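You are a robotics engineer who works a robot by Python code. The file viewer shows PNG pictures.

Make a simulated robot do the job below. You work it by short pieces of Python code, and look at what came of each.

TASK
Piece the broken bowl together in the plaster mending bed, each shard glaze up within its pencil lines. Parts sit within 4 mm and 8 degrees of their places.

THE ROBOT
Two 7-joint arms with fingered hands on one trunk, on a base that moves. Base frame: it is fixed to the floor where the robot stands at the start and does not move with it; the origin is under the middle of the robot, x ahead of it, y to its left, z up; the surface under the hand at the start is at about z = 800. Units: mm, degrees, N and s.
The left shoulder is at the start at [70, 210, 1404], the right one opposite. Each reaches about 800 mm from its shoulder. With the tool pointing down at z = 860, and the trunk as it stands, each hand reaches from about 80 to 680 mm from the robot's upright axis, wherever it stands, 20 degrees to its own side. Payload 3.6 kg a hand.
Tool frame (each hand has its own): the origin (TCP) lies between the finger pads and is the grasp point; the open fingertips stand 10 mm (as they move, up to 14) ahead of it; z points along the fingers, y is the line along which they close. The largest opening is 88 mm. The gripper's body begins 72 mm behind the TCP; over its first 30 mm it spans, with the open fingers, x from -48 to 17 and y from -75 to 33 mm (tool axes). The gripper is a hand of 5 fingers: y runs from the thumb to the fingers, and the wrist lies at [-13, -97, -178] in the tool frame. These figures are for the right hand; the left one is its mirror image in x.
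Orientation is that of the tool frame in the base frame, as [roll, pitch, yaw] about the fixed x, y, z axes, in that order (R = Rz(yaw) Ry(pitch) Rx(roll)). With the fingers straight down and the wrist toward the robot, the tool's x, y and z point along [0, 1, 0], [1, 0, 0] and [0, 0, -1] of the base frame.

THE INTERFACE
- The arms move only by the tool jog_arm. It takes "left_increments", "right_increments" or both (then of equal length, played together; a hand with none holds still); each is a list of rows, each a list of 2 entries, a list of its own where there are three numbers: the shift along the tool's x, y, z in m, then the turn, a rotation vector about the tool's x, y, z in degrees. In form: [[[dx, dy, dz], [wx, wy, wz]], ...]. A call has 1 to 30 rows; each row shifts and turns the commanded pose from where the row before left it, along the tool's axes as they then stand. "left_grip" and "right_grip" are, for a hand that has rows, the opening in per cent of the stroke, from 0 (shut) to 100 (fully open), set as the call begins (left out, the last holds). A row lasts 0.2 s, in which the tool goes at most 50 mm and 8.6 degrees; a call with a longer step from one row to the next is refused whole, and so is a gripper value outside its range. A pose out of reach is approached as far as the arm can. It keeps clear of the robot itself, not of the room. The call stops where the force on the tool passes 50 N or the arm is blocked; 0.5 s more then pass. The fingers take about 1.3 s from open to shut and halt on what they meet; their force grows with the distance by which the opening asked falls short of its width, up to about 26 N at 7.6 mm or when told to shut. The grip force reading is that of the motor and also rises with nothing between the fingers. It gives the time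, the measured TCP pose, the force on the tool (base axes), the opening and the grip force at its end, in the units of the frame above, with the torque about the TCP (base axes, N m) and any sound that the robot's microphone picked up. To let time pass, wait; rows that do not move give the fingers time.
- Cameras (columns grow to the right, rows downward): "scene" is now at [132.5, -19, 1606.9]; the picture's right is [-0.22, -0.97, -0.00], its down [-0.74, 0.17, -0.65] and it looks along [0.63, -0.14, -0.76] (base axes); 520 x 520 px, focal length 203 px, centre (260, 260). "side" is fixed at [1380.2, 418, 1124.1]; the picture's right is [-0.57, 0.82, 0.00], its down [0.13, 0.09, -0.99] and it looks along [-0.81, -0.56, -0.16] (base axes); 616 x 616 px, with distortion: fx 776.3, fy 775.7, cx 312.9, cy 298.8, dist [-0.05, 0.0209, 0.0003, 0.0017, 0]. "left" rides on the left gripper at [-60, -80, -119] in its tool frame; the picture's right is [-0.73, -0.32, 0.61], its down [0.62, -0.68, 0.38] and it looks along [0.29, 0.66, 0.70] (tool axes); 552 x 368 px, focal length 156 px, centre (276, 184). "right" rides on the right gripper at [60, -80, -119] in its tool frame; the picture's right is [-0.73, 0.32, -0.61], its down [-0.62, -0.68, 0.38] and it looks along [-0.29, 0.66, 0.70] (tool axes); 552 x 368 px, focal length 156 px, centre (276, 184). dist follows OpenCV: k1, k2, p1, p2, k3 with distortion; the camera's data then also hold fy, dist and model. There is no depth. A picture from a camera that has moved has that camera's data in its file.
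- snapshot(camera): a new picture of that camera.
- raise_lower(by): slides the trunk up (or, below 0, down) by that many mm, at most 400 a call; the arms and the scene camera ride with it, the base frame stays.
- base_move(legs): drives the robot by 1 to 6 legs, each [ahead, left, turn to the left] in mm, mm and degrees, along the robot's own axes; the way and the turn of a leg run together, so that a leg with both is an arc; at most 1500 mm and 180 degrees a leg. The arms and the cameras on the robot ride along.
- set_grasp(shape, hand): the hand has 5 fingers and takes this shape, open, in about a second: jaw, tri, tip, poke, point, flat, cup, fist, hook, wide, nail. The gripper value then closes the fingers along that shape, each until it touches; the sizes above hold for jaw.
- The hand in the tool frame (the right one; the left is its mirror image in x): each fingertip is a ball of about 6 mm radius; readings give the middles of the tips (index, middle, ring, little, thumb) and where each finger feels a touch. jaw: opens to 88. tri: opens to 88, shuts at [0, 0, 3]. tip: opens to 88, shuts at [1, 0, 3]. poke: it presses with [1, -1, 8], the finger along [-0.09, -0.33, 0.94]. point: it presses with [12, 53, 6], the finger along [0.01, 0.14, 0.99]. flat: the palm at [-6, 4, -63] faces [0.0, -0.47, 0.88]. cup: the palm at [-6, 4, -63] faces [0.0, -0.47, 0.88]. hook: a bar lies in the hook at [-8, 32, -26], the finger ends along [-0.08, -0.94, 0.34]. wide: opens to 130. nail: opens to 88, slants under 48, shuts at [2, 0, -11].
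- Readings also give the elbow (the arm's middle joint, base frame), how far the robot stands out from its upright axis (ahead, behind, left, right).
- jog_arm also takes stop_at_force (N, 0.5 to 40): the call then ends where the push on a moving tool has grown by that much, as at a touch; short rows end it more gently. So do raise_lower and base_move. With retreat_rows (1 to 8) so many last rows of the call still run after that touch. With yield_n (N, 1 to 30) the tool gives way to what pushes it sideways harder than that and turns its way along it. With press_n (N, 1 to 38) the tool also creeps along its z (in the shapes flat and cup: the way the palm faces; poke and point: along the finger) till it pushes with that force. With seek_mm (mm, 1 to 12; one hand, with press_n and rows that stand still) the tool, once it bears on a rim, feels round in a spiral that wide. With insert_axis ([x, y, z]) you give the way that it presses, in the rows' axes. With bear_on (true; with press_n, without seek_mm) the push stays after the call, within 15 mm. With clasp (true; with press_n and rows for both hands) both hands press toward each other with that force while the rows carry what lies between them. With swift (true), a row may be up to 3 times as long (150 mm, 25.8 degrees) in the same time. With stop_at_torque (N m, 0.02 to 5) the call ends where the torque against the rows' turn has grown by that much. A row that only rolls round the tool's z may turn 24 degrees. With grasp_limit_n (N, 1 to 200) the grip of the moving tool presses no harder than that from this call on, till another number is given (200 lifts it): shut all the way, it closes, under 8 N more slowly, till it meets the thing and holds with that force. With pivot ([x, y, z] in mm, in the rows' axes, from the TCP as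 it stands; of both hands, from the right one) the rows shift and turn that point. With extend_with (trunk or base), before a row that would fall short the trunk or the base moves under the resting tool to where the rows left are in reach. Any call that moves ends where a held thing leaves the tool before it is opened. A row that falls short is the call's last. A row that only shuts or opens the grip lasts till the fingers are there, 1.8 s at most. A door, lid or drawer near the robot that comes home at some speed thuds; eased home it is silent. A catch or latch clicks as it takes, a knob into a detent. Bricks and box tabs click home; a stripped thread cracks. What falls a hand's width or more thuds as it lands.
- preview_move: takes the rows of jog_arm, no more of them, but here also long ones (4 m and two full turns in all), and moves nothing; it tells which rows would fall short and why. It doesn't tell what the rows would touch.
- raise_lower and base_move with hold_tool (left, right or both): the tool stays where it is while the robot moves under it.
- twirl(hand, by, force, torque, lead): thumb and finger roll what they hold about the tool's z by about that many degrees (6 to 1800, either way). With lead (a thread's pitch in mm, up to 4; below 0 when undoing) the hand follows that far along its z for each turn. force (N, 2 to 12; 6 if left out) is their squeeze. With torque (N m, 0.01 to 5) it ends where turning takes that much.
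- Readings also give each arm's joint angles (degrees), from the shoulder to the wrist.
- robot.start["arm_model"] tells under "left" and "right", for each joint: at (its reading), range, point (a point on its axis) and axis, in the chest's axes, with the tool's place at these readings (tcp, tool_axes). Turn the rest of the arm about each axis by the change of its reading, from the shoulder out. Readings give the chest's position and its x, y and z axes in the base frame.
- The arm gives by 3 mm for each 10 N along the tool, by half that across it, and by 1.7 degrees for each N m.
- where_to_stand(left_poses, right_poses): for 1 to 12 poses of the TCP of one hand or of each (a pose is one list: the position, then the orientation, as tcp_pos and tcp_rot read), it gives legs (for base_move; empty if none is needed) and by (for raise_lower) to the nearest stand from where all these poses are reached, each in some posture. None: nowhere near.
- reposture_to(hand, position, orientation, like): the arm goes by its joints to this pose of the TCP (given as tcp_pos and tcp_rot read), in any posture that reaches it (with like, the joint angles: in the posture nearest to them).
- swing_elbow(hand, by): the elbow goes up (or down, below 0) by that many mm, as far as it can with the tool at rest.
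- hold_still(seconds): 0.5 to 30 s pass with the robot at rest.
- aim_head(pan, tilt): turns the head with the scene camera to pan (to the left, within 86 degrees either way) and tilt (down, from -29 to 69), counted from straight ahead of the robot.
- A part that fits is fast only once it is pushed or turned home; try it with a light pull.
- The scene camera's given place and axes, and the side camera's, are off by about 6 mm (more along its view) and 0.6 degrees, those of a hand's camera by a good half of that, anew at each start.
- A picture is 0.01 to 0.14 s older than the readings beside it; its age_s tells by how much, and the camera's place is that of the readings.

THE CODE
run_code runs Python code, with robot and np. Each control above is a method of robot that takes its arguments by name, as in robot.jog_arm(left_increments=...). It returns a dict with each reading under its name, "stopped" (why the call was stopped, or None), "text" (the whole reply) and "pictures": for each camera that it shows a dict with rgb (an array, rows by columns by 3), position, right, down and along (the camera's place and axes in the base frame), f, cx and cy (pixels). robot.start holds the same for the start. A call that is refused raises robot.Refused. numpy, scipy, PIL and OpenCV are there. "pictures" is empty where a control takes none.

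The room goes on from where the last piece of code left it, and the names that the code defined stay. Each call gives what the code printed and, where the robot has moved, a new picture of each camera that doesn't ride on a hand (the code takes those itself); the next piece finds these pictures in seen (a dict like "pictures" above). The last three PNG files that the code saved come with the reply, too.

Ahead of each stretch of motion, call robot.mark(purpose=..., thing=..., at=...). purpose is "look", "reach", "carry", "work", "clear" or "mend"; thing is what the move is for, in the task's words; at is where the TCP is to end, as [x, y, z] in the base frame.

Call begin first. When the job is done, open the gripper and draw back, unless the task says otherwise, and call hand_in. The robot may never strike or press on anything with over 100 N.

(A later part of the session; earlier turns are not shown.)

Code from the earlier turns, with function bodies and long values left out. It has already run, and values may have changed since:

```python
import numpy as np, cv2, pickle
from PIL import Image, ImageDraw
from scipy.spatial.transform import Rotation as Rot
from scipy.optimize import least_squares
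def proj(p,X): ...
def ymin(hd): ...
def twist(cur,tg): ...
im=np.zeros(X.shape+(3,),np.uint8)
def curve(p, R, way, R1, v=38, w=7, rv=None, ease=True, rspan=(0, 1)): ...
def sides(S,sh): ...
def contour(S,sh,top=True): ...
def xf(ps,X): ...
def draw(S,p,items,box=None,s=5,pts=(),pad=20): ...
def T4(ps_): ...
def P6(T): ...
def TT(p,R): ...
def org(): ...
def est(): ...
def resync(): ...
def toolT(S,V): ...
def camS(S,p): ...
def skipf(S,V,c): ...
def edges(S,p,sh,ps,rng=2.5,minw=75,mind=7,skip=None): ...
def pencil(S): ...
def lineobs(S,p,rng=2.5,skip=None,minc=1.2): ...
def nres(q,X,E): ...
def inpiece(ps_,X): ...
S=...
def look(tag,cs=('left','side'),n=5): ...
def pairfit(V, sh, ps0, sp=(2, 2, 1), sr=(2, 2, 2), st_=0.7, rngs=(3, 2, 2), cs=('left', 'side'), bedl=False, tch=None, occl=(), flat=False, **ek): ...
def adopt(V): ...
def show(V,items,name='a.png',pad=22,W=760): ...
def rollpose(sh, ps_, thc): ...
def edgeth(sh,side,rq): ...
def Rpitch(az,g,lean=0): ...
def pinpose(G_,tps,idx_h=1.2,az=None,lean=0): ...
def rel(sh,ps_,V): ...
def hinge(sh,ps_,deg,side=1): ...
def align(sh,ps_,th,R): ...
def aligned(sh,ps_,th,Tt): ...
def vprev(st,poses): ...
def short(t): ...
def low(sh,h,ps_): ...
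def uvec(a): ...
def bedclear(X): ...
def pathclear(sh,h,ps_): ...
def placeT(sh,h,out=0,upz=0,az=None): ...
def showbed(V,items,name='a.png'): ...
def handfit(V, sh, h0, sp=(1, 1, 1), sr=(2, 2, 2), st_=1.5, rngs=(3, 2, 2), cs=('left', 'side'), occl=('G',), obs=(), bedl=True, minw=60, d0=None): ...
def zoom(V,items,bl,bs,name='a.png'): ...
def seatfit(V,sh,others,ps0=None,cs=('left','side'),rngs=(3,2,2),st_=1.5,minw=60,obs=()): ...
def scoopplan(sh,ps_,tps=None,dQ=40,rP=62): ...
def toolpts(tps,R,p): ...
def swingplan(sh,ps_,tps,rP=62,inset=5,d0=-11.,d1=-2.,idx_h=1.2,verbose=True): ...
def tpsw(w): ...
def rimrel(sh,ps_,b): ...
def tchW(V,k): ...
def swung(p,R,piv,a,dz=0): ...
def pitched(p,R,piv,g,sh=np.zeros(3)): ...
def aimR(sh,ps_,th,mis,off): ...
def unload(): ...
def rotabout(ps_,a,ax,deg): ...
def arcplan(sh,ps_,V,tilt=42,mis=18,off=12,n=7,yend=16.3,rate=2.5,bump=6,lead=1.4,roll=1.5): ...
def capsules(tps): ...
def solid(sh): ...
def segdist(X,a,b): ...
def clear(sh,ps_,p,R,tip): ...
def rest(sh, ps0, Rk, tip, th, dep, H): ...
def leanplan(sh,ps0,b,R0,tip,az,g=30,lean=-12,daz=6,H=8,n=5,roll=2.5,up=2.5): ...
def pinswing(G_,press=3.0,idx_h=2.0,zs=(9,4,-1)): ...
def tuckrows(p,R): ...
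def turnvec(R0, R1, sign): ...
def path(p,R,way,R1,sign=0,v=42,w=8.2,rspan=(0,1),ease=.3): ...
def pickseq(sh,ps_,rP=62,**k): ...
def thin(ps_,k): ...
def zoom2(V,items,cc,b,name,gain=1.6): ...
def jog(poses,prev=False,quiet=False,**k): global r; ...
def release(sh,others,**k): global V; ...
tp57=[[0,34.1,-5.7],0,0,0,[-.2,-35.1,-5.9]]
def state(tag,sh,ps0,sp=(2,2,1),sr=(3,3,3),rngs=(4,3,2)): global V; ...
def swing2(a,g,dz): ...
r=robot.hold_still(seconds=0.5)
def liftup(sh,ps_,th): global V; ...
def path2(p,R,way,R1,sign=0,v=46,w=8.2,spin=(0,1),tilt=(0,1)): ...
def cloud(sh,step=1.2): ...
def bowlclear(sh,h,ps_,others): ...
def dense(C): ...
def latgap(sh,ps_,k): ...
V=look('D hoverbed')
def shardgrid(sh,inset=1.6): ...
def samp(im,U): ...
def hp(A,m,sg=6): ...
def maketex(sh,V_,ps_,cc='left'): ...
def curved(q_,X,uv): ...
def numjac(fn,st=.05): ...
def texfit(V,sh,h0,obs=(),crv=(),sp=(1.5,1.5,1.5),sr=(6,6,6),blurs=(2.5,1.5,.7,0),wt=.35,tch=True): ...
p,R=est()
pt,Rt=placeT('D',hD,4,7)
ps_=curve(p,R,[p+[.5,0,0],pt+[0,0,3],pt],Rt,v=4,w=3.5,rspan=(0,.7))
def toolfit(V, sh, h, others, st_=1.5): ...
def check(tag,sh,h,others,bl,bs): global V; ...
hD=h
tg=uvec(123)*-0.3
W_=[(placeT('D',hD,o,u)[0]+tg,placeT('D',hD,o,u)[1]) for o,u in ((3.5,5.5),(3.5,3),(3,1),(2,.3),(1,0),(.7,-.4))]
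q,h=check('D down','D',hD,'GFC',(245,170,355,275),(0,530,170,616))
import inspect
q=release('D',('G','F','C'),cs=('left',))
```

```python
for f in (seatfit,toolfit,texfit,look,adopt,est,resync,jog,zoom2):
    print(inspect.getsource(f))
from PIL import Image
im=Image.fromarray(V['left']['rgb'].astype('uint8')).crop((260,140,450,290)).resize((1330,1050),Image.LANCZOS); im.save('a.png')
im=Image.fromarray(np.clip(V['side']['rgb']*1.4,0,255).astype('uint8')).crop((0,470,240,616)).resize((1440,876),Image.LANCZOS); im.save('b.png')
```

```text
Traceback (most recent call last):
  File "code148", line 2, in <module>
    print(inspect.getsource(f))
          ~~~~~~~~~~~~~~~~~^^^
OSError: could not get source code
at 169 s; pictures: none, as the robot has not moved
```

```python
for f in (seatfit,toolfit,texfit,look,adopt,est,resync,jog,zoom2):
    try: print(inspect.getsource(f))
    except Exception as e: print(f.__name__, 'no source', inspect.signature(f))
from PIL import Image
im=Image.fromarray(V['left']['rgb'].astype('uint8')).crop((260,140,450,290)).resize((1330,1050),Image.LANCZOS); im.save('a.png')
im=Image.fromarray(np.clip(V['side']['rgb']*1.4,0,255).astype('uint8')).crop((0,470,240,616)).resize((1440,876),Image.LANCZOS); im.save('b.png')
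```

```text
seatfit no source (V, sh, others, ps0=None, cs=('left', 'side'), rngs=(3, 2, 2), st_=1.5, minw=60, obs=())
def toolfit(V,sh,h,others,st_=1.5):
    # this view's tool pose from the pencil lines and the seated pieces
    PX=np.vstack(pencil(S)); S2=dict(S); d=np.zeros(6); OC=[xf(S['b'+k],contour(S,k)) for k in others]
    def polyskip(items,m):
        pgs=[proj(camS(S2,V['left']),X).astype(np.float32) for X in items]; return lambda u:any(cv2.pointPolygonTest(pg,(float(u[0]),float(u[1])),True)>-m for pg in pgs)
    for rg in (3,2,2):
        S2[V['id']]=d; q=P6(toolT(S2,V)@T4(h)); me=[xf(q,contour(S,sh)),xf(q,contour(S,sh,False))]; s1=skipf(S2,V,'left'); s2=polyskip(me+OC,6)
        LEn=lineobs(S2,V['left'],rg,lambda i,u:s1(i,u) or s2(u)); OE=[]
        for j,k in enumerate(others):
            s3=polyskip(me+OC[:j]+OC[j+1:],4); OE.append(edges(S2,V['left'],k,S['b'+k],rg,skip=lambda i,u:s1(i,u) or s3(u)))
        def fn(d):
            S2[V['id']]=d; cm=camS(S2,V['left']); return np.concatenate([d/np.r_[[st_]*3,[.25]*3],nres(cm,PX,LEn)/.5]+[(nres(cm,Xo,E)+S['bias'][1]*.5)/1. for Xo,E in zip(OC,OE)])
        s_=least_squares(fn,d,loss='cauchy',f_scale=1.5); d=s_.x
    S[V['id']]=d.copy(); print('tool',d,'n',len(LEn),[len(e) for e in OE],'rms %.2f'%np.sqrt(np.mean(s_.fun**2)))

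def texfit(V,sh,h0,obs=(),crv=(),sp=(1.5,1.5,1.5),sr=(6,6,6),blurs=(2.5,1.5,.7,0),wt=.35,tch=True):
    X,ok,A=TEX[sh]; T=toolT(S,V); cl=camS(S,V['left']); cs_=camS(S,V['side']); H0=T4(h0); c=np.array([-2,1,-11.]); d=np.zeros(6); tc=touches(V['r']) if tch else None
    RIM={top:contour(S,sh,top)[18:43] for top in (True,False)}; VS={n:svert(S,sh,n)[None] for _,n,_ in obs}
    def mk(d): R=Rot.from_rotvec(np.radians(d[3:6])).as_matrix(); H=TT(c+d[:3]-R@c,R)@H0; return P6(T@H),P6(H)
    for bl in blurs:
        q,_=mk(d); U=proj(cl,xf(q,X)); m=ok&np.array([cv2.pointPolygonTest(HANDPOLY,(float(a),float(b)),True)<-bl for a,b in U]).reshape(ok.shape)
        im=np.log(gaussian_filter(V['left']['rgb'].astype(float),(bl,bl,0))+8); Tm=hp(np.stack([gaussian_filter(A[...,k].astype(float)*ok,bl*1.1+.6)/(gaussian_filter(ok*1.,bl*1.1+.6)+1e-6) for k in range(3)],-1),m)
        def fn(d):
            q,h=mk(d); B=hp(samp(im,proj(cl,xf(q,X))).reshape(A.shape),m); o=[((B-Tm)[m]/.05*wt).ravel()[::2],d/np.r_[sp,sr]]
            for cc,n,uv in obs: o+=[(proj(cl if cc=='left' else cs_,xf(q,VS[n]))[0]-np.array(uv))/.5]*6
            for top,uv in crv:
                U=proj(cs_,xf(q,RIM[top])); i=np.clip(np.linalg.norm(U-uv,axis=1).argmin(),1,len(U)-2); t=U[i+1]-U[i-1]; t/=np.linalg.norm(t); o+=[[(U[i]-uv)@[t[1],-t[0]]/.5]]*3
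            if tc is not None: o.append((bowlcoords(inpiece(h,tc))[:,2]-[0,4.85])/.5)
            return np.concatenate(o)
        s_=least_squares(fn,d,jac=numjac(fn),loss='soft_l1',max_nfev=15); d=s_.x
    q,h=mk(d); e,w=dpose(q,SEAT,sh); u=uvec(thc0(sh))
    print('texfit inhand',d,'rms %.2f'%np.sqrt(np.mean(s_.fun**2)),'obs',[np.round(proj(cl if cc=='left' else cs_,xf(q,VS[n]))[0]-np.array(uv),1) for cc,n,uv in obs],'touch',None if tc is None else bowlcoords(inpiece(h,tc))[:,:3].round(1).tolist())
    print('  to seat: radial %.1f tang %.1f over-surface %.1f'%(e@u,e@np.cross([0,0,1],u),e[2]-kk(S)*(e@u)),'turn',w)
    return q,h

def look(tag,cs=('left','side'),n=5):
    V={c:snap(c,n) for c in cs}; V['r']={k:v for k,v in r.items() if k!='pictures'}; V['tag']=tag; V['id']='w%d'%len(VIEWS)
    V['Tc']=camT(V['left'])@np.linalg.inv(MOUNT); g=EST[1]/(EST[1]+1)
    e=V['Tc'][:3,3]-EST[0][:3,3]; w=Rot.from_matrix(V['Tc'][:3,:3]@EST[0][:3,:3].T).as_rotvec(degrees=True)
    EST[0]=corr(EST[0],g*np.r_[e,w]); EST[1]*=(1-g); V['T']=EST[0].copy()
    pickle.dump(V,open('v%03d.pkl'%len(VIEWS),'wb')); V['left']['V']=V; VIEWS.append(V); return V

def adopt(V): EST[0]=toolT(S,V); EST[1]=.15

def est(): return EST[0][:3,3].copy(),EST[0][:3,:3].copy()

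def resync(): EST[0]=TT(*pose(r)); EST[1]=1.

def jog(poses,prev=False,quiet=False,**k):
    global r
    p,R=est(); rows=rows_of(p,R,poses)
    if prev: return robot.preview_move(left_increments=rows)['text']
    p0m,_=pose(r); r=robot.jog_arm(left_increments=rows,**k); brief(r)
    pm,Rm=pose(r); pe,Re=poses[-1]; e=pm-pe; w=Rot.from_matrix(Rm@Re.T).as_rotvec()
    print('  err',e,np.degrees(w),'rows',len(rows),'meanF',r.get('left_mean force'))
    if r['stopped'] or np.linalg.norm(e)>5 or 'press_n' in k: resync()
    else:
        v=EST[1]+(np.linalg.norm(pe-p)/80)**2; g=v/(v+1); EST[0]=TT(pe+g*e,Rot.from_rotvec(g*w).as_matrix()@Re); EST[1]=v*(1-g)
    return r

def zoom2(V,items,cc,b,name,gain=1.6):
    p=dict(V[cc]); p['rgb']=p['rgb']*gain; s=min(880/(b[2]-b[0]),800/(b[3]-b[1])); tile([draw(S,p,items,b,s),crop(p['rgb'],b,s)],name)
at 169 s; pictures: a.png, b.png
```

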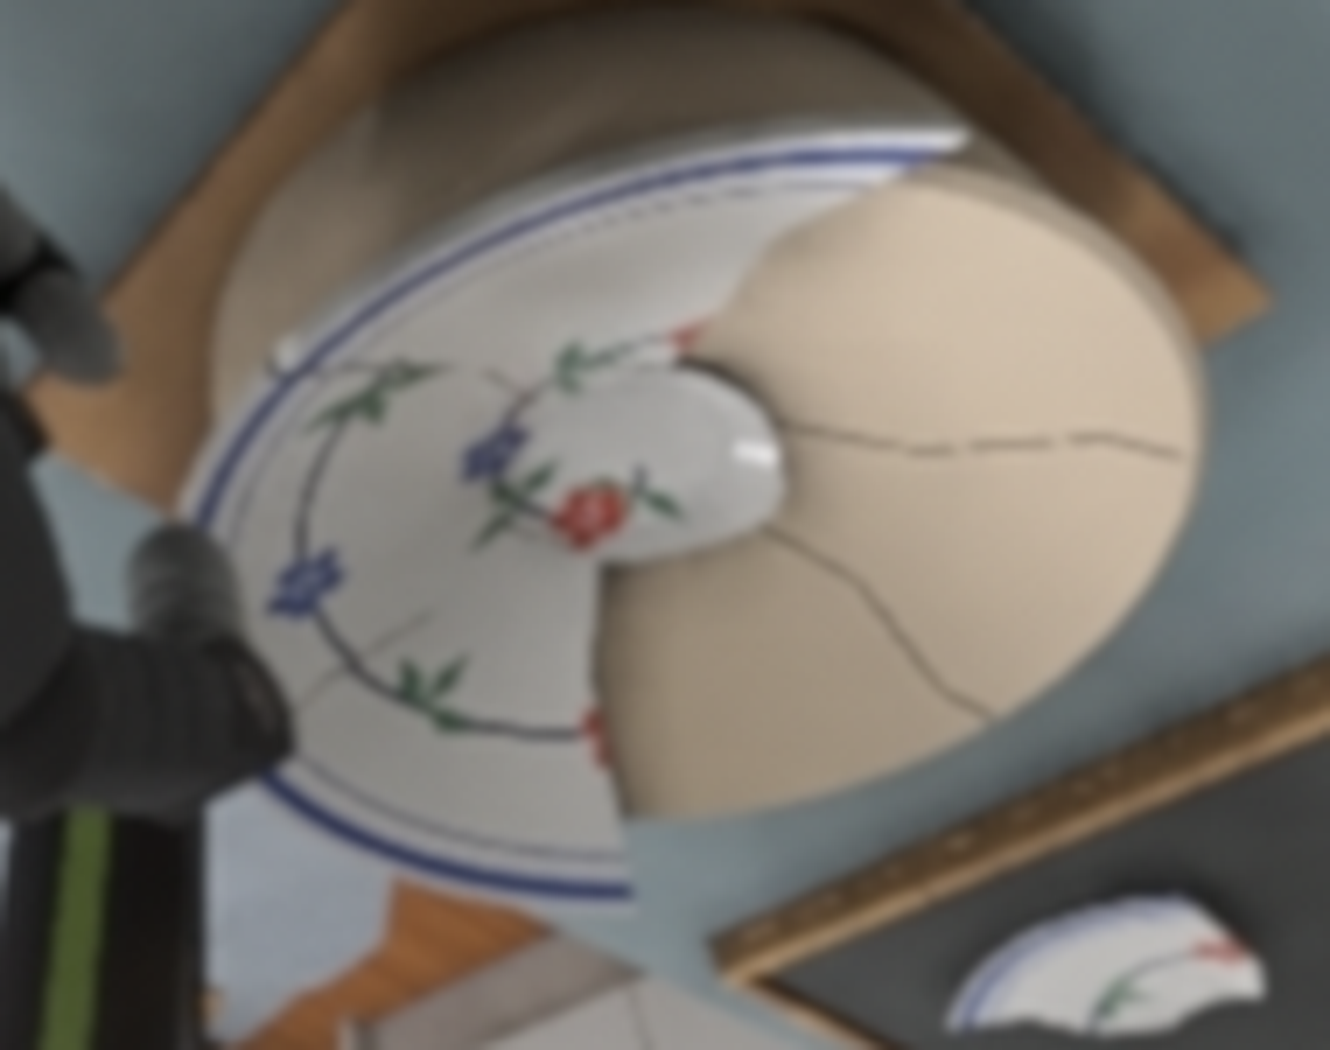

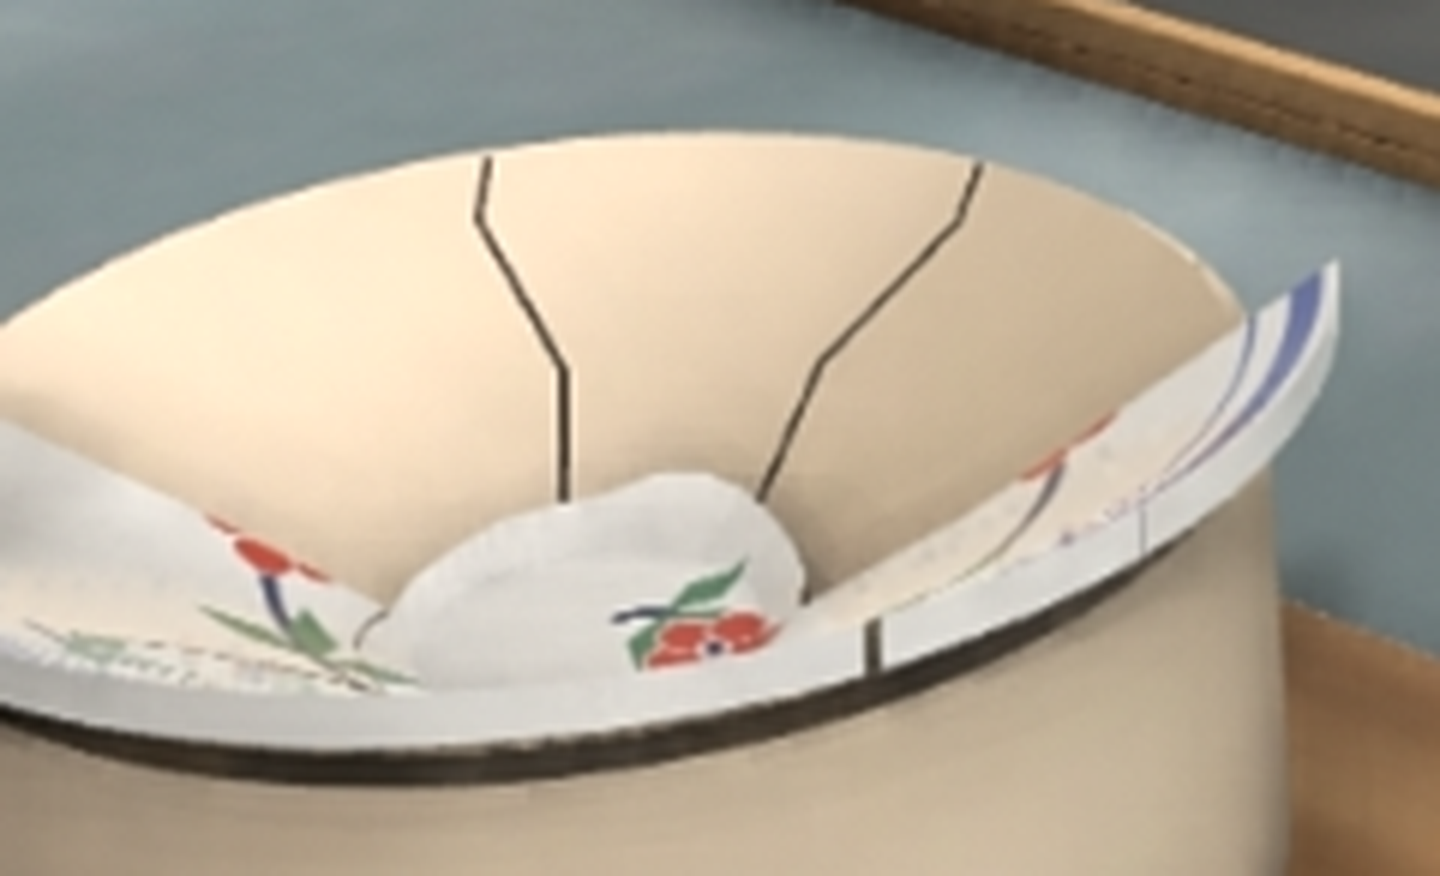

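```python
hh=P6(np.linalg.inv(toolT(S,V))@T4(S['bD']))
toolfit(V,'D',hh,('G','F','C'))
hh=P6(np.linalg.inv(toolT(S,V))@T4(S['bD']))
q,hh=texfit(V,'D',hh,tch=False,blurs=(1.5,.7,0),sr=(3,3,3),sp=(3,3,3))
print(q,S['bD'])
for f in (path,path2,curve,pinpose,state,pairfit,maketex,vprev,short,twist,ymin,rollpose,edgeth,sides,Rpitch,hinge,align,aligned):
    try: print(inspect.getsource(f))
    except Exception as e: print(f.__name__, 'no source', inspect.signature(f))
```

```text
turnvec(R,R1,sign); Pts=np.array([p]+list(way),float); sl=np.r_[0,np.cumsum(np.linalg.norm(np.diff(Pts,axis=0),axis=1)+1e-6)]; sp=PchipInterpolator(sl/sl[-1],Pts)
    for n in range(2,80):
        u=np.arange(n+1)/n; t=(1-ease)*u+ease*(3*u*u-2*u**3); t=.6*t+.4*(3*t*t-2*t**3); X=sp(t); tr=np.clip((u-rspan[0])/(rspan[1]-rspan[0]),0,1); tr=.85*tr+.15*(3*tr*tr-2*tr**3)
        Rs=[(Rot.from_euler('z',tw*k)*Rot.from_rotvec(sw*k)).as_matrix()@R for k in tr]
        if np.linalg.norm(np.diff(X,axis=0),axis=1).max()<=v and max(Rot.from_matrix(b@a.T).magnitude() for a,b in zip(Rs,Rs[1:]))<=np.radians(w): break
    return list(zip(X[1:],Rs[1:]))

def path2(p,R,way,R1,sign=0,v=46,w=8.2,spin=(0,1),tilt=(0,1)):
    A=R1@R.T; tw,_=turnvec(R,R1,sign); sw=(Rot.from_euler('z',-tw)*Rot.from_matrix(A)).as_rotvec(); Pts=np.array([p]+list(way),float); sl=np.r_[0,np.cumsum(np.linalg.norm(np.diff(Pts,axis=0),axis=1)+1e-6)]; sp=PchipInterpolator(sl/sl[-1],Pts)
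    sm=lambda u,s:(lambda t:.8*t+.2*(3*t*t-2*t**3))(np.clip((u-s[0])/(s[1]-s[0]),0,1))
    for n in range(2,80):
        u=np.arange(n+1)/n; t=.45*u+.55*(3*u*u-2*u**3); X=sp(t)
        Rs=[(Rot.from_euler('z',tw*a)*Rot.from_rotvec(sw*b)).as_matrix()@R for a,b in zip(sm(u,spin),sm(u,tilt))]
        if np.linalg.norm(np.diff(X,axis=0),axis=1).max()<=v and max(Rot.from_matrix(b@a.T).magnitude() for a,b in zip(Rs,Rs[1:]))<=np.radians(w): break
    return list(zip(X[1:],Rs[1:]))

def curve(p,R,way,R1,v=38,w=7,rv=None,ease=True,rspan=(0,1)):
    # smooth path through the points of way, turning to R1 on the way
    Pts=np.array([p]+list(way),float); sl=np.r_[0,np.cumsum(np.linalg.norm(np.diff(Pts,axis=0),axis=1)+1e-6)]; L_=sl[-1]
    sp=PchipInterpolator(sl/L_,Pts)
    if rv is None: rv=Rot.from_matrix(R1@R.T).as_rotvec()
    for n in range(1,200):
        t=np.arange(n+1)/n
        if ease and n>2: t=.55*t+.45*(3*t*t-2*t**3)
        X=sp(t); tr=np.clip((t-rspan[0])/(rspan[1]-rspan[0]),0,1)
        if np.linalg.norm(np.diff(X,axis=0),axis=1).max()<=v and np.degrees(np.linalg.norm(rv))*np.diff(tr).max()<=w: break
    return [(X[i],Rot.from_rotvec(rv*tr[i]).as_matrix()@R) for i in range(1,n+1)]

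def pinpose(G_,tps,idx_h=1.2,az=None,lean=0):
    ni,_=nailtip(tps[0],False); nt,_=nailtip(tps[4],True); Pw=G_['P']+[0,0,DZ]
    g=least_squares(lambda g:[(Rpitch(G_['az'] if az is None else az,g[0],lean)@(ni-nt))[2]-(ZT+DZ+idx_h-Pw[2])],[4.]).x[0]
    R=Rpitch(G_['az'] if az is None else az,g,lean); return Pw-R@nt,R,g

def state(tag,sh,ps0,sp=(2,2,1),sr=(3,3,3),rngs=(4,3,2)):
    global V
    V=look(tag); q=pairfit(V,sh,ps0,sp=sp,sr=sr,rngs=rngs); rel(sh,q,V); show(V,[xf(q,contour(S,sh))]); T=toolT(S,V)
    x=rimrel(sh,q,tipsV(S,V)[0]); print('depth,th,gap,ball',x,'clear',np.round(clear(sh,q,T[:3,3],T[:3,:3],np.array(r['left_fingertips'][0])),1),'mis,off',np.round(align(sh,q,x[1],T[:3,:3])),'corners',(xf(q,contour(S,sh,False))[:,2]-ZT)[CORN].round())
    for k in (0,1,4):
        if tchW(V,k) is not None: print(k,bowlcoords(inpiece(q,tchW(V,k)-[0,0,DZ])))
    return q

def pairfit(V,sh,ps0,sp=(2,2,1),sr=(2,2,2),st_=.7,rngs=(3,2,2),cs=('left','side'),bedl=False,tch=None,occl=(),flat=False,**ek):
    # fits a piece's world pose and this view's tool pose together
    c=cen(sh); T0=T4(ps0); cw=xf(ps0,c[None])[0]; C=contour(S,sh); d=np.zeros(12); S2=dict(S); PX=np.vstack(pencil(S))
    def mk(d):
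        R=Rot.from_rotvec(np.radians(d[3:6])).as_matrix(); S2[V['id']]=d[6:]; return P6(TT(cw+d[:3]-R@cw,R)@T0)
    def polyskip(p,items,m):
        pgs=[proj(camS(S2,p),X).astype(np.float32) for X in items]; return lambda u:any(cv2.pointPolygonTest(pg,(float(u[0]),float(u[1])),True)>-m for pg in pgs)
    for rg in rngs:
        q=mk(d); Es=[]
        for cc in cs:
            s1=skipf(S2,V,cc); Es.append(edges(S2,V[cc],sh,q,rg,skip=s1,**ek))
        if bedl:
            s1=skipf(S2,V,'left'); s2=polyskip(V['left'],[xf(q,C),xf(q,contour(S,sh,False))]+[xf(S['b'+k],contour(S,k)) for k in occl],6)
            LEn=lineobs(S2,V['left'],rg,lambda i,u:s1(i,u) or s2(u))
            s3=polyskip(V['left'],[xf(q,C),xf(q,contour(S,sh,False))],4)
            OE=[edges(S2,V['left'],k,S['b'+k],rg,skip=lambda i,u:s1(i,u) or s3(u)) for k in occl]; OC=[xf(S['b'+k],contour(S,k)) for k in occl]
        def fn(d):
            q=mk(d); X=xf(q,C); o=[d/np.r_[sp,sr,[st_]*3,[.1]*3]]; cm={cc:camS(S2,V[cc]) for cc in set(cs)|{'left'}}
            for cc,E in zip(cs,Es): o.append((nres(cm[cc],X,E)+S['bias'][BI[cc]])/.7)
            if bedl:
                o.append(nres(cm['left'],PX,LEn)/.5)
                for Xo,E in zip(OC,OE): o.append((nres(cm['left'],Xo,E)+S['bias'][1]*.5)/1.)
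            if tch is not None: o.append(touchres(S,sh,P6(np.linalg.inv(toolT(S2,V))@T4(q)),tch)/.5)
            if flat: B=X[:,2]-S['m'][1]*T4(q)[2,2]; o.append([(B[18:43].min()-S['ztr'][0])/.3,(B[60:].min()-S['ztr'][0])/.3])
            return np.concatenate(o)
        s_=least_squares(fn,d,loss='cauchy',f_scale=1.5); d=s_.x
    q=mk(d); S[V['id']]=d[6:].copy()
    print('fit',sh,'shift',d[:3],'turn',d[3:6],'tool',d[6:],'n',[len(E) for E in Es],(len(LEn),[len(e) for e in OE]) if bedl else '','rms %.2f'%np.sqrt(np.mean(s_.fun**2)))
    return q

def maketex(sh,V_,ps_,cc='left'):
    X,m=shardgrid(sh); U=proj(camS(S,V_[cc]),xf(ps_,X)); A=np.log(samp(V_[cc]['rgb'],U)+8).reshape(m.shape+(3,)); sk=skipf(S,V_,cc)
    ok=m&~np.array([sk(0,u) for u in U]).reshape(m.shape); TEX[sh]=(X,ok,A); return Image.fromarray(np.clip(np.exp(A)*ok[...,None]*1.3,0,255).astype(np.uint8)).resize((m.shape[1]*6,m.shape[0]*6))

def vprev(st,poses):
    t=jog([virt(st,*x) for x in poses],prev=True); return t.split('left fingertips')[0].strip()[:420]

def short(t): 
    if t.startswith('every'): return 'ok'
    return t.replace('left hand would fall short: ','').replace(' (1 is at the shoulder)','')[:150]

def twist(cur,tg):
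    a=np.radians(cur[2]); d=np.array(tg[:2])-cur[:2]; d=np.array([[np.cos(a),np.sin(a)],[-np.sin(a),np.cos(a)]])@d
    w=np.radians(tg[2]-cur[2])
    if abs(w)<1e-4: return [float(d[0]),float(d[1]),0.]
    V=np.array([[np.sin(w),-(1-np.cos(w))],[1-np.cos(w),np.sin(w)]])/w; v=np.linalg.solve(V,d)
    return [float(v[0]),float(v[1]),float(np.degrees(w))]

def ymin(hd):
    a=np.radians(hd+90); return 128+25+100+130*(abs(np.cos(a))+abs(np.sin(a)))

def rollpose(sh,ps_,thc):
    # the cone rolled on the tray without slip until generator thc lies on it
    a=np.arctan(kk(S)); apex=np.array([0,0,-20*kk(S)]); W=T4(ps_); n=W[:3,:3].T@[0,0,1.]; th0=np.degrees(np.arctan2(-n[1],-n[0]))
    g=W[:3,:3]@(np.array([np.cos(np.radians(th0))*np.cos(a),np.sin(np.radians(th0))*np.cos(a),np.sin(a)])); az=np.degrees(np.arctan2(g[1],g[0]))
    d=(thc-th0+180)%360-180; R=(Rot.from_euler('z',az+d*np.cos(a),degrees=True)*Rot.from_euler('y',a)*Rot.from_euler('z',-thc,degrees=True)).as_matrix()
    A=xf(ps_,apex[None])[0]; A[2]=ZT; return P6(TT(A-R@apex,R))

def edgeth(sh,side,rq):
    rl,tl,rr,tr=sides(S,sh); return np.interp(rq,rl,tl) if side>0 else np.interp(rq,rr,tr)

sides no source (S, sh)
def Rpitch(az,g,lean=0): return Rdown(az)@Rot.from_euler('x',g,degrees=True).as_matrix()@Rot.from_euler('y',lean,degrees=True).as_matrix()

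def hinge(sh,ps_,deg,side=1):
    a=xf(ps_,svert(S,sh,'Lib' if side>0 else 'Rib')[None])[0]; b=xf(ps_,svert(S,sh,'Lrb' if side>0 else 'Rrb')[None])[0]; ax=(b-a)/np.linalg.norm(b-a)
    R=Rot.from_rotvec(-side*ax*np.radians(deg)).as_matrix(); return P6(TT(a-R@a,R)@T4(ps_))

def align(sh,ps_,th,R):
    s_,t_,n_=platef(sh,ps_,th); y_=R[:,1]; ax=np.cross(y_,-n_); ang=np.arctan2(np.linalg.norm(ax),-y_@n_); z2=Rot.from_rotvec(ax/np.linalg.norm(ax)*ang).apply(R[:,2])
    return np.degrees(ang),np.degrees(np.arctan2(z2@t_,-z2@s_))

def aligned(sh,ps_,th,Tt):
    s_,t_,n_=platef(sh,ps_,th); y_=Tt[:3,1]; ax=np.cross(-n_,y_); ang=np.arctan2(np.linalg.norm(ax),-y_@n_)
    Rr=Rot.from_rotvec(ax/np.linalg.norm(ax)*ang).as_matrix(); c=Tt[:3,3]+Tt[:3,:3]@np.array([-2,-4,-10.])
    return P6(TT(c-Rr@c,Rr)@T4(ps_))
at 169 s; pictures: none, as the robot has not moved
```

```python
hh=P6(np.linalg.inv(toolT(S,V))@T4(S['bD']))
q,hh=texfit(V,'D',hh,tch=False,blurs=(1.5,.7,0),sr=(3,3,3),sp=(3,3,3))
print(q,S['bD'],S[V['id']])
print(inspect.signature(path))
for sh in 'BEACD':
    print(sh,[np.round(x,1) for x in sides(S,sh)])
print(tp57)
for sh in 'BEA':
    G_,seq=pickseq(sh,S['p'+sh]); print(sh,G_['az0'],G_['az1'],G_['thP'],G_['P']); swingplan(sh,S['p'+sh],tp57,62,inset=5,d1=-.4)
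    for x in seq: print('   ',x[0].round(),Rot.from_matrix(x[1]).as_euler('xyz',degrees=True).round())
print(hD, est())
```

```text
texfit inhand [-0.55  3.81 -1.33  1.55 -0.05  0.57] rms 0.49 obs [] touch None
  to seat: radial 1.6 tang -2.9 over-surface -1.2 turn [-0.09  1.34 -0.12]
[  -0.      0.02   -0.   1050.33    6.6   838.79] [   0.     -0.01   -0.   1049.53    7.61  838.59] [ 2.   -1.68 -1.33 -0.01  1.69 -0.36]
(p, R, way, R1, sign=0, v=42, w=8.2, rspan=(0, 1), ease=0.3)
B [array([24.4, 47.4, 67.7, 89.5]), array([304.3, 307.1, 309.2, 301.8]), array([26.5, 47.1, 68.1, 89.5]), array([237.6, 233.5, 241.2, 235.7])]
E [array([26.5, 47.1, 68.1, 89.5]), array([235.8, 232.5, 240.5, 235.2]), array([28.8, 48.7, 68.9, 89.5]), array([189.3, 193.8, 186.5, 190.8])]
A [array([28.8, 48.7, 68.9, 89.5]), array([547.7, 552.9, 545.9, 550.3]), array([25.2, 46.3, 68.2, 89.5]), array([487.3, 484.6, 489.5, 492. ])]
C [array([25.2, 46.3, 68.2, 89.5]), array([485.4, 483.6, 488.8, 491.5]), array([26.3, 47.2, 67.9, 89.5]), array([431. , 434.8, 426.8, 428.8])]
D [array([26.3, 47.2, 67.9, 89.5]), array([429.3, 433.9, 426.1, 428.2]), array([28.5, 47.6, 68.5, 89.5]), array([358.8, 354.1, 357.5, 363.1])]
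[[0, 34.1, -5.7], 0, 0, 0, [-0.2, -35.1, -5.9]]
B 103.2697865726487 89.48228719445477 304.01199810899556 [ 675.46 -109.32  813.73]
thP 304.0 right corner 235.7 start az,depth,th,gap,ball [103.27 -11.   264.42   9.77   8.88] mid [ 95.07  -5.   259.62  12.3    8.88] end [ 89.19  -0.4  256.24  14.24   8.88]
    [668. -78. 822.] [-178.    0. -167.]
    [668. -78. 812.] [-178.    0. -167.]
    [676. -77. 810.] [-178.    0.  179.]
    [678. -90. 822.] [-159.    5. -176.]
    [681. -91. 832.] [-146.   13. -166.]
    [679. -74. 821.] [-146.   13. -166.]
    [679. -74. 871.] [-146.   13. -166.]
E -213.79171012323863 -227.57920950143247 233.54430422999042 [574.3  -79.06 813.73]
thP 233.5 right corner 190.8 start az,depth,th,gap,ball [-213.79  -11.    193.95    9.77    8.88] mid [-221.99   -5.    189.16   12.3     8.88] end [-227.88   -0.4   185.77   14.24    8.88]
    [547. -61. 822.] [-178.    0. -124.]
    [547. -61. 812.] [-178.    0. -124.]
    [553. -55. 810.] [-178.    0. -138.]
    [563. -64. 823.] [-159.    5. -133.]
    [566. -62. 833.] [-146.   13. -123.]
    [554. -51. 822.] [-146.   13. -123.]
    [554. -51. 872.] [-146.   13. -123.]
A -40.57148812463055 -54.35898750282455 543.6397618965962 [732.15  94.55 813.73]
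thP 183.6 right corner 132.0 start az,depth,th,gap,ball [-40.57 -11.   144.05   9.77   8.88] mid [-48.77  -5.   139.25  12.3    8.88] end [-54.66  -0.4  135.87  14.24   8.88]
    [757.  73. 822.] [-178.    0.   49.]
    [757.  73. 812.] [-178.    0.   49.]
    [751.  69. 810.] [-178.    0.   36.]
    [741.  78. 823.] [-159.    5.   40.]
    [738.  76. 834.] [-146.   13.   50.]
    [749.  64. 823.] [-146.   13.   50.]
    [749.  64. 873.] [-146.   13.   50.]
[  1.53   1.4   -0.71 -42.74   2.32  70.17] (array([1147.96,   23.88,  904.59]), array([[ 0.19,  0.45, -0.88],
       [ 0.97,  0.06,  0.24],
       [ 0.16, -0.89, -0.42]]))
at 169 s; pictures: none, as the robot has not moved
```

```python
S['bD']=np.array(S['bD'])
sh='B'; ps=S['pB'].copy()
G_=swingplan(sh,ps,tp57,62,inset=5.5,d1=-0.4); p1,R1,g=pinpose(G_,tp57,2.0,az=G_['az0'])
p,R=est()
print([ (sg,turnvec(R,R1,sg)) for sg in (-1,0,1)])
print(robot.start['arm_model']['left'])
for sg in (1,-1):
  for spin,tilt in (((0,1),(0,1)),((0,.8),(.2,1)),((.2,1),(0,.6)),((0.1,1),(0,.4))):
    L=path2(p,R,[p+[-10,0,45],[1000,30,975],[850,-10,950],p1+[20,0,70],p1+[0,0,17]],R1,sign=sg,spin=spin,tilt=tilt)
    print(sg,spin,tilt,len(L),jog(L[:30],prev=True)[:330])
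```

```text
thP 303.5 right corner 235.7 start az,depth,th,gap,ball [102.88 -11.   263.96   9.77   8.88] mid [ 94.67  -5.   259.16  12.3    8.88] end [ 88.79  -0.4  255.78  14.24   8.88]
[(-1, (np.float64(-4.394644589928786), array([-0.3 , -1.06, -0.  ]))), (0, (np.float64(1.8885407172508), array([-0.3 , -1.06, -0.  ]))), (1, (np.float64(1.8885407172508), array([-0.3 , -1.06, -0.  ])))]
{'at': [15.83, 16.14, -28.02, 88.22, 3.81, -62.03, 30.06], 'range': [[-66.0, 170.0], [-23.0, 147.0], [-147.0, 147.0], [2.0, 144.0], [-164.0, 164.0], [-81.0, 81.0], [-172.0, 172.0]], 'point': [[67.1, 143.2, 0.2], [67.1, 211.1, 0.2], [91.3, 236.7, -84.9], [173.8, 283.1, -279.8], [263.8, 250.4, -298.5], [440.6, 162.8, -281.0], [473.8, 162.8, -324.8]], 'axis': [[0.0, -1.0, 0.0006], [0.9615, 0.0002, 0.2748], [-0.2639, -0.2775, 0.9238], [-0.3842, -0.8482, -0.3646], [-0.8925, 0.4423, -0.0886], [-0.399, -0.8657, -0.3022], [-0.6044, 0.0004, 0.7967]], 'slides': [False, False, False, False, False, False, False], 'tcp': [538.0, 150.1, -458.5], 'tool_axes': [[0.0, 1.0, -0.0006], [1.0, 0.0, 0.0032], [0.0032, -0.0006, -1.0]]}
1 (0, 1) (0, 1) 18 every row is in reach
left fingertips at the last pose, as now bent (base frame): [[666.0, -59.0, 839.0], [663.0, -81.0, 870.0], [650.0, -87.0, 877.0], [641.0, -90.0, 883.0], [675.0, -97.0, 842.0]]
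1 (0, 0.8) (0.2, 1) 21 every row is in reach
left fingertips at the last pose, as now bent (base frame): [[666.0, -59.0, 839.0], [663.0, -81.0, 870.0], [650.0, -87.0, 877.0], [641.0, -90.0, 882.0], [675.0, -97.0, 842.0]]
1 (0.2, 1) (0, 0.6) 22 every row is in reach
left fingertips at the last pose, as now bent (base frame): [[666.0, -59.0, 840.0], [663.0, -81.0, 870.0], [650.0, -87.0, 878.0], [641.0, -90.0, 883.0], [676.0, -97.0, 842.0]]
1 (0.1, 1) (0, 0.4) 26 every row is in reach
left fingertips at the last pose, as now bent (base frame): [[666.0, -59.0, 839.0], [663.0, -81.0, 870.0], [650.0, -87.0, 877.0], [641.0, -90.0, 882.0], [676.0, -97.0, 842.0]]
-1 (0, 1) (0, 1) 35 left hand would fall short: row 25, 26, 27, 28, 29, 30 (row 25: joint 3, 7 at its end (1 is at the shoulder); short by 19.0 mm and 7.0 degrees; another posture of the arm reaches the last pose; with extend_with the robot looks for a place from which the rows are in reach)
left fingertips at the last pose, as now bent (base frame
-1 (0, 0.8) (0.2, 1) 44 left hand would fall short: row 25 (row 25: joint 7 at its end (1 is at the shoulder); short by 11.0 mm and 5.0 degrees; another posture of the arm reaches the last pose; with extend_with the robot looks for a place from which the rows are in reach)
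left fingertips at the last pose, as now bent (base frame): [[756.0, -30.0, 929.
-1 (0.2, 1) (0, 0.6) 44 left hand would fall short: row 22, 23, 24, 26 (row 22: joint 3, 5 at its end (1 is at the shoulder); short by 6.0 mm and 3.0 degrees; another posture of the arm reaches the last pose; with extend_with the robot looks for a place from which the rows are in reach)
left fingertips at the last pose, as now bent (base frame): [[753.
-1 (0.1, 1) (0, 0.4) 40 left hand would fall short: row 14, 15, 16, 29, 30 (row 14: joint 2, 5 at its end (1 is at the shoulder); short by 4.0 mm and 2.0 degrees; another posture of the arm reaches the last pose; with extend_with the robot looks for a place from which the rows are in reach)
left fingertips at the last pose, as now bent (base frame): [[
at 169 s; pictures: scene, side
```

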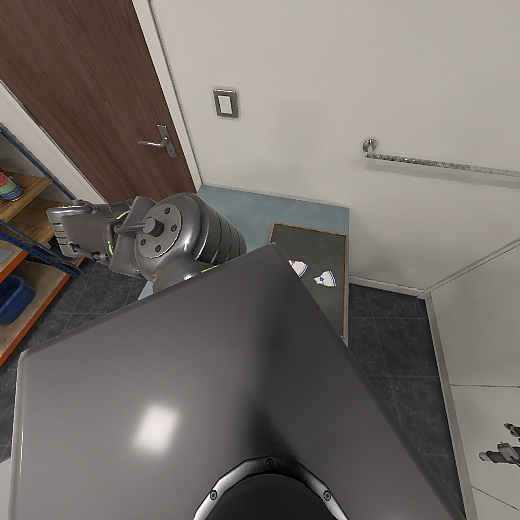

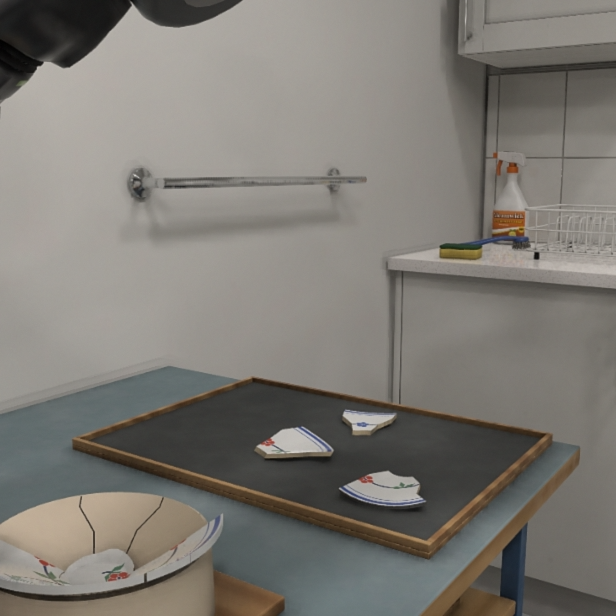

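```python
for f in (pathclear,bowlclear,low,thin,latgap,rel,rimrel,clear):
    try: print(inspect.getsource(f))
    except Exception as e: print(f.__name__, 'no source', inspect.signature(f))
L=path2(p,R,[p+[-10,0,45],[1000,30,975],[850,-10,950],p1+[20,0,70],p1+[0,0,17]],R1,sign=1)
for x in L: print(x[0].round(),Rot.from_matrix(x[1]).as_euler('xyz',degrees=True).round())
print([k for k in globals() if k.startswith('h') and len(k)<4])
```

```text
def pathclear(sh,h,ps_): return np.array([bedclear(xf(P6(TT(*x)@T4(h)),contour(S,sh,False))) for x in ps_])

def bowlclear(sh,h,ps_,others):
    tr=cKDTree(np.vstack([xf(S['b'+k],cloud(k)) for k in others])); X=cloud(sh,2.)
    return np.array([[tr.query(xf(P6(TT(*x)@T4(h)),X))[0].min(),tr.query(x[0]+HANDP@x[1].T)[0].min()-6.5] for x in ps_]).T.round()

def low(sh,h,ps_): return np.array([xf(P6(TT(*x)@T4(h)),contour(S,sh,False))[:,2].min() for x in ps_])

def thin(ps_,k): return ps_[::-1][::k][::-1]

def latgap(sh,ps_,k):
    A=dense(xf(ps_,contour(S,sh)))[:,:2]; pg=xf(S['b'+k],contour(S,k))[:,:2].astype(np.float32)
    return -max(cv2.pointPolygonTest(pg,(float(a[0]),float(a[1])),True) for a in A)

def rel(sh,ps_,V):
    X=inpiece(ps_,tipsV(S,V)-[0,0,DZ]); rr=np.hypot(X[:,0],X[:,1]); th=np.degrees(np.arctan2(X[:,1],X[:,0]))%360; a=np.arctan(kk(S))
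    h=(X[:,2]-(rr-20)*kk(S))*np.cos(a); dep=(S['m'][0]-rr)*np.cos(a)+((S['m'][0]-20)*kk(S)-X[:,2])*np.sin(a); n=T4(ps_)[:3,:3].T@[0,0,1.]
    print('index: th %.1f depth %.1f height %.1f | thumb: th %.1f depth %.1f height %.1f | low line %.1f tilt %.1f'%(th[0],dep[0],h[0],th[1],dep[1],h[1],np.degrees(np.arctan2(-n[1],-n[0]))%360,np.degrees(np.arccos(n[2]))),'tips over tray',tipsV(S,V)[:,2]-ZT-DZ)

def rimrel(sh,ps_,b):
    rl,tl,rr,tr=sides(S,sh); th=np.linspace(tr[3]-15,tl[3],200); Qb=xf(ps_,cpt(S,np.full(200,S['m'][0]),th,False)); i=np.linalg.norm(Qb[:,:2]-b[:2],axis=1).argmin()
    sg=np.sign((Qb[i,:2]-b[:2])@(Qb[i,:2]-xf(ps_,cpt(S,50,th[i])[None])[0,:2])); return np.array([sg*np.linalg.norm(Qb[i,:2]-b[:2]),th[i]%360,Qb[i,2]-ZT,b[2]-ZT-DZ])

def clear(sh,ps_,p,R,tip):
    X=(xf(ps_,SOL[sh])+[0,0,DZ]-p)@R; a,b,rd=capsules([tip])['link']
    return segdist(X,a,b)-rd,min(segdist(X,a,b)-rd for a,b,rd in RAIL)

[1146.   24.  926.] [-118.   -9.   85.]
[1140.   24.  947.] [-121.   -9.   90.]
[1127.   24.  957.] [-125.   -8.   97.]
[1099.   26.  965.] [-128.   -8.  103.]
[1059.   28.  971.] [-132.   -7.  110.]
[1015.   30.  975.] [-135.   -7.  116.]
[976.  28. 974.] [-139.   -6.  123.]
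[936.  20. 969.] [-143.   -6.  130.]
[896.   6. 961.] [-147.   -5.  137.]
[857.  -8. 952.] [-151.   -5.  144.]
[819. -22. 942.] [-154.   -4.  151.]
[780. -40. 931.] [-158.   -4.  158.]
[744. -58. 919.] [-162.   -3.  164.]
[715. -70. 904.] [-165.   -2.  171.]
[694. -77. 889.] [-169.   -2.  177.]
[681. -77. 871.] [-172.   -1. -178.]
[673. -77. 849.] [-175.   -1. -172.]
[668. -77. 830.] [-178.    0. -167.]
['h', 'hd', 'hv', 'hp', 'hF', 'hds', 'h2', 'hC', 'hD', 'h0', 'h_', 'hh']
at 169 s; pictures: none, as the robot has not moved
```

```python
def thgrip(h):
    x=inpiece(h,np.array([-2,0,-11.]))[0]; return np.degrees(np.arctan2(x[1],x[0]))%360
print('D grip theta',thgrip(hD))
def hguess(th): return P6(T4(hD)@TT(np.zeros(3),Rot.from_euler('z',thgrip(hD)-th,degrees=True).as_matrix()))
hB=hguess(257); print(thgrip(hB))
G2,seq=pickseq('B',S['pB'],inset=5.5)
pp,RR=placeT('B',hB,5,17); pf,Rf=placeT('B',hB)
print(pp,Rot.from_matrix(RR).as_euler('xyz',degrees=True),turnvec(seq[-1][1],RR,0))
for sg in (0,1,-1):
    C_=path2(*seq[-1],[seq[-1][0]+[30,0,35],pp+[-60,-20,35],pp],RR,sign=sg)
    ch=thin(L,2)+seq[1:]+thin(C_,3)+[(pf,Rf),(pf+Rf@[0,0,-33]+[0,0,14],Rf)]
    print(sg,len(C_),len(ch),short(jog(ch[:30],prev=True)) if sg==0 else '')
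    if sg==0: print(bowlclear('B',hB,C_,'GFCD'), low('B',hB,C_).round())
```

```text
D grip theta 14.370917658485318
257.0
[1038.64  -68.91  896.42] [-115.16   -9.37  -38.28] (np.float64(2.224154165711222), array([-0.62,  0.23, -0.  ]))
0 18 23 row 19, 20, 21, 22, 23 (row 19: joint 7 at its end; short by 24.0 mm and 7.0 degrees; another posture of the arm reaches the last pose; with extend_wi
[[293. 283. 270. 255. 237. 217. 194. 170. 143. 119.  97.  80.  69.  61.  47.  28.  15.  10.]
 [326. 320. 310. 298. 282. 264. 245. 225. 203. 181. 162. 145. 132. 123. 107.  89.  73.  61.]] [831. 845. 856. 860. 865. 870. 874. 878. 881. 884. 886. 888. 890. 891. 885. 876. 867. 861.]
1 18 23 
-1 32 28
at 169 s; pictures: scene, side
```

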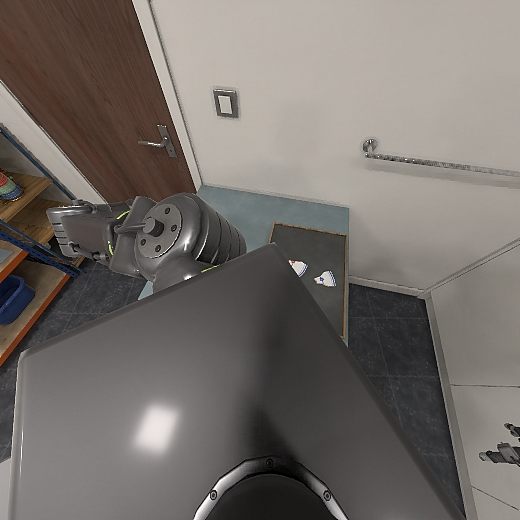

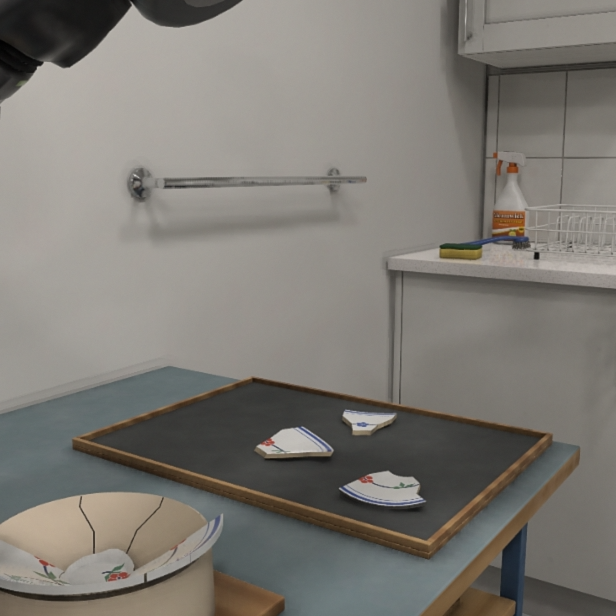

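```python
for spin,tilt in (((0,1),(0,1)),((0,.8),(.3,1)),((0,1),(.5,1))):
  for sg in (1,-1):
    C_=path2(*seq[-1],[seq[-1][0]+[30,0,35],pp+[-60,-20,35],pp],RR,sign=sg,spin=spin,tilt=tilt)
    ch=thin(L,3)+seq[2::2]+thin(C_,3)+[(pf,Rf),(pf+Rf@[0,0,-33]+[0,0,14],Rf)]
    print(sg,spin,tilt,len(C_),len(ch),jog(ch[:30],prev=True).split('left fingertips')[0][:400])
```

```text
1 (0, 1) (0, 1) 18 17 left hand would fall short: row 13, 14, 15, 16, 17 (row 13: joint 7 at its end (1 is at the shoulder); short by 17.0 mm and 5.0 degrees; another posture of the arm reaches the last pose; with extend_with the robot looks for a place from which the rows are in reach)

-1 (0, 1) (0, 1) 32 22 every row is in reach

1 (0, 0.8) (0.3, 1) 23 19 left hand would fall short: row 14, 15, 16, 17, 18, 19 (row 14: joint 7 at its end (1 is at the shoulder); short by 12.0 mm and 4.0 degrees; another posture of the arm reaches the last pose; with extend_with the robot looks for a place from which the rows are in reach)

-1 (0, 0.8) (0.3, 1) 40 25 every row is in reach

1 (0, 1) (0.5, 1) 20 18 left hand would fall short: row 15, 16, 17, 18 (row 15: joint 3, 7 at its end (1 is at the shoulder); short by 17.0 mm and 8.0 degrees; another posture of the arm reaches the last pose; with extend_with the robot looks for a place from which the rows are in reach)

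-1 (0, 1) (0.5, 1) 33 22 every row is in reach

at 169 s; pictures: scene, side
```

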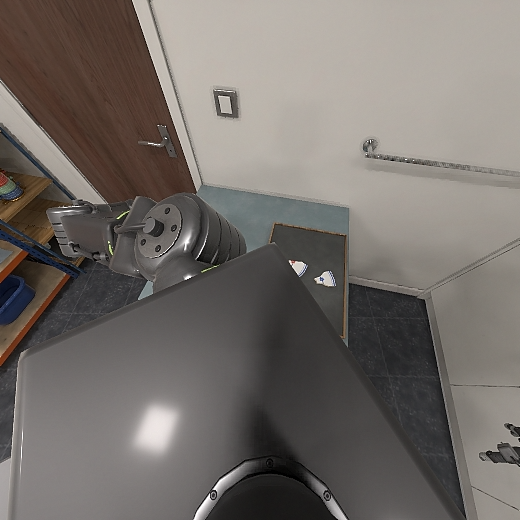

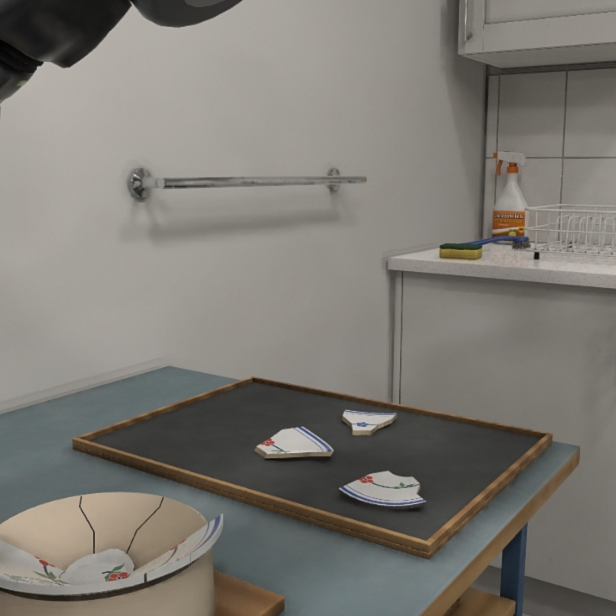

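```python
robot.mark(purpose='reach',thing='shard of the bowl',at=L[-1][0].round().tolist())
jog(L,left_grip=65,grasp_limit_n=200)
resync()
V=look('B hover'); q=pairfit(V,'B',S['pB'],flat=True,st_=1.5); show(V,[xf(q,contour(S,'B'))]); print(q,S['pB']); print(r['left_fingertips'])
```

```text
t 174.3 stop None pos [668.1, -77.2, 831.4] rot [-178.0, -0.1, -166.9] F [-0.3, -0.2, 0.1] T [0.03, -0.01, 0.03] w 57.1 ff 0.1
  q [51.7, 47.7, -97.2, 56.9, -55.3, 62.8, 51.1] tips [-0.8, 34.8, -4.6] [0.3, -34.7, -6.3] base [760.8, 435.6, -138.6] chest [757.0, 431.9, 1360.9] {}
  err [ 0.07 -0.17  1.72] [0.12 0.13 0.22] rows 18 meanF None
fit B shift [0.36 0.16 0.14] turn [ 0.07  0.05 -0.48] tool [-0.68 -0.88  0.02  0.    0.01 -0.01] n [46, 58]  rms 0.37
[   0.34   -0.59   -2.1   745.65 -112.3   819.39] [   0.34   -0.59   -2.09  745.58 -111.99  819.35]
[[-0.8, 34.8, -4.6], [6.9, -3.6, -40.1], [21.2, -6.1, -47.6], [30.1, -7.0, -51.9], [0.3, -34.7, -6.3]]
at 174 s; pictures: scene, side, a.png
```

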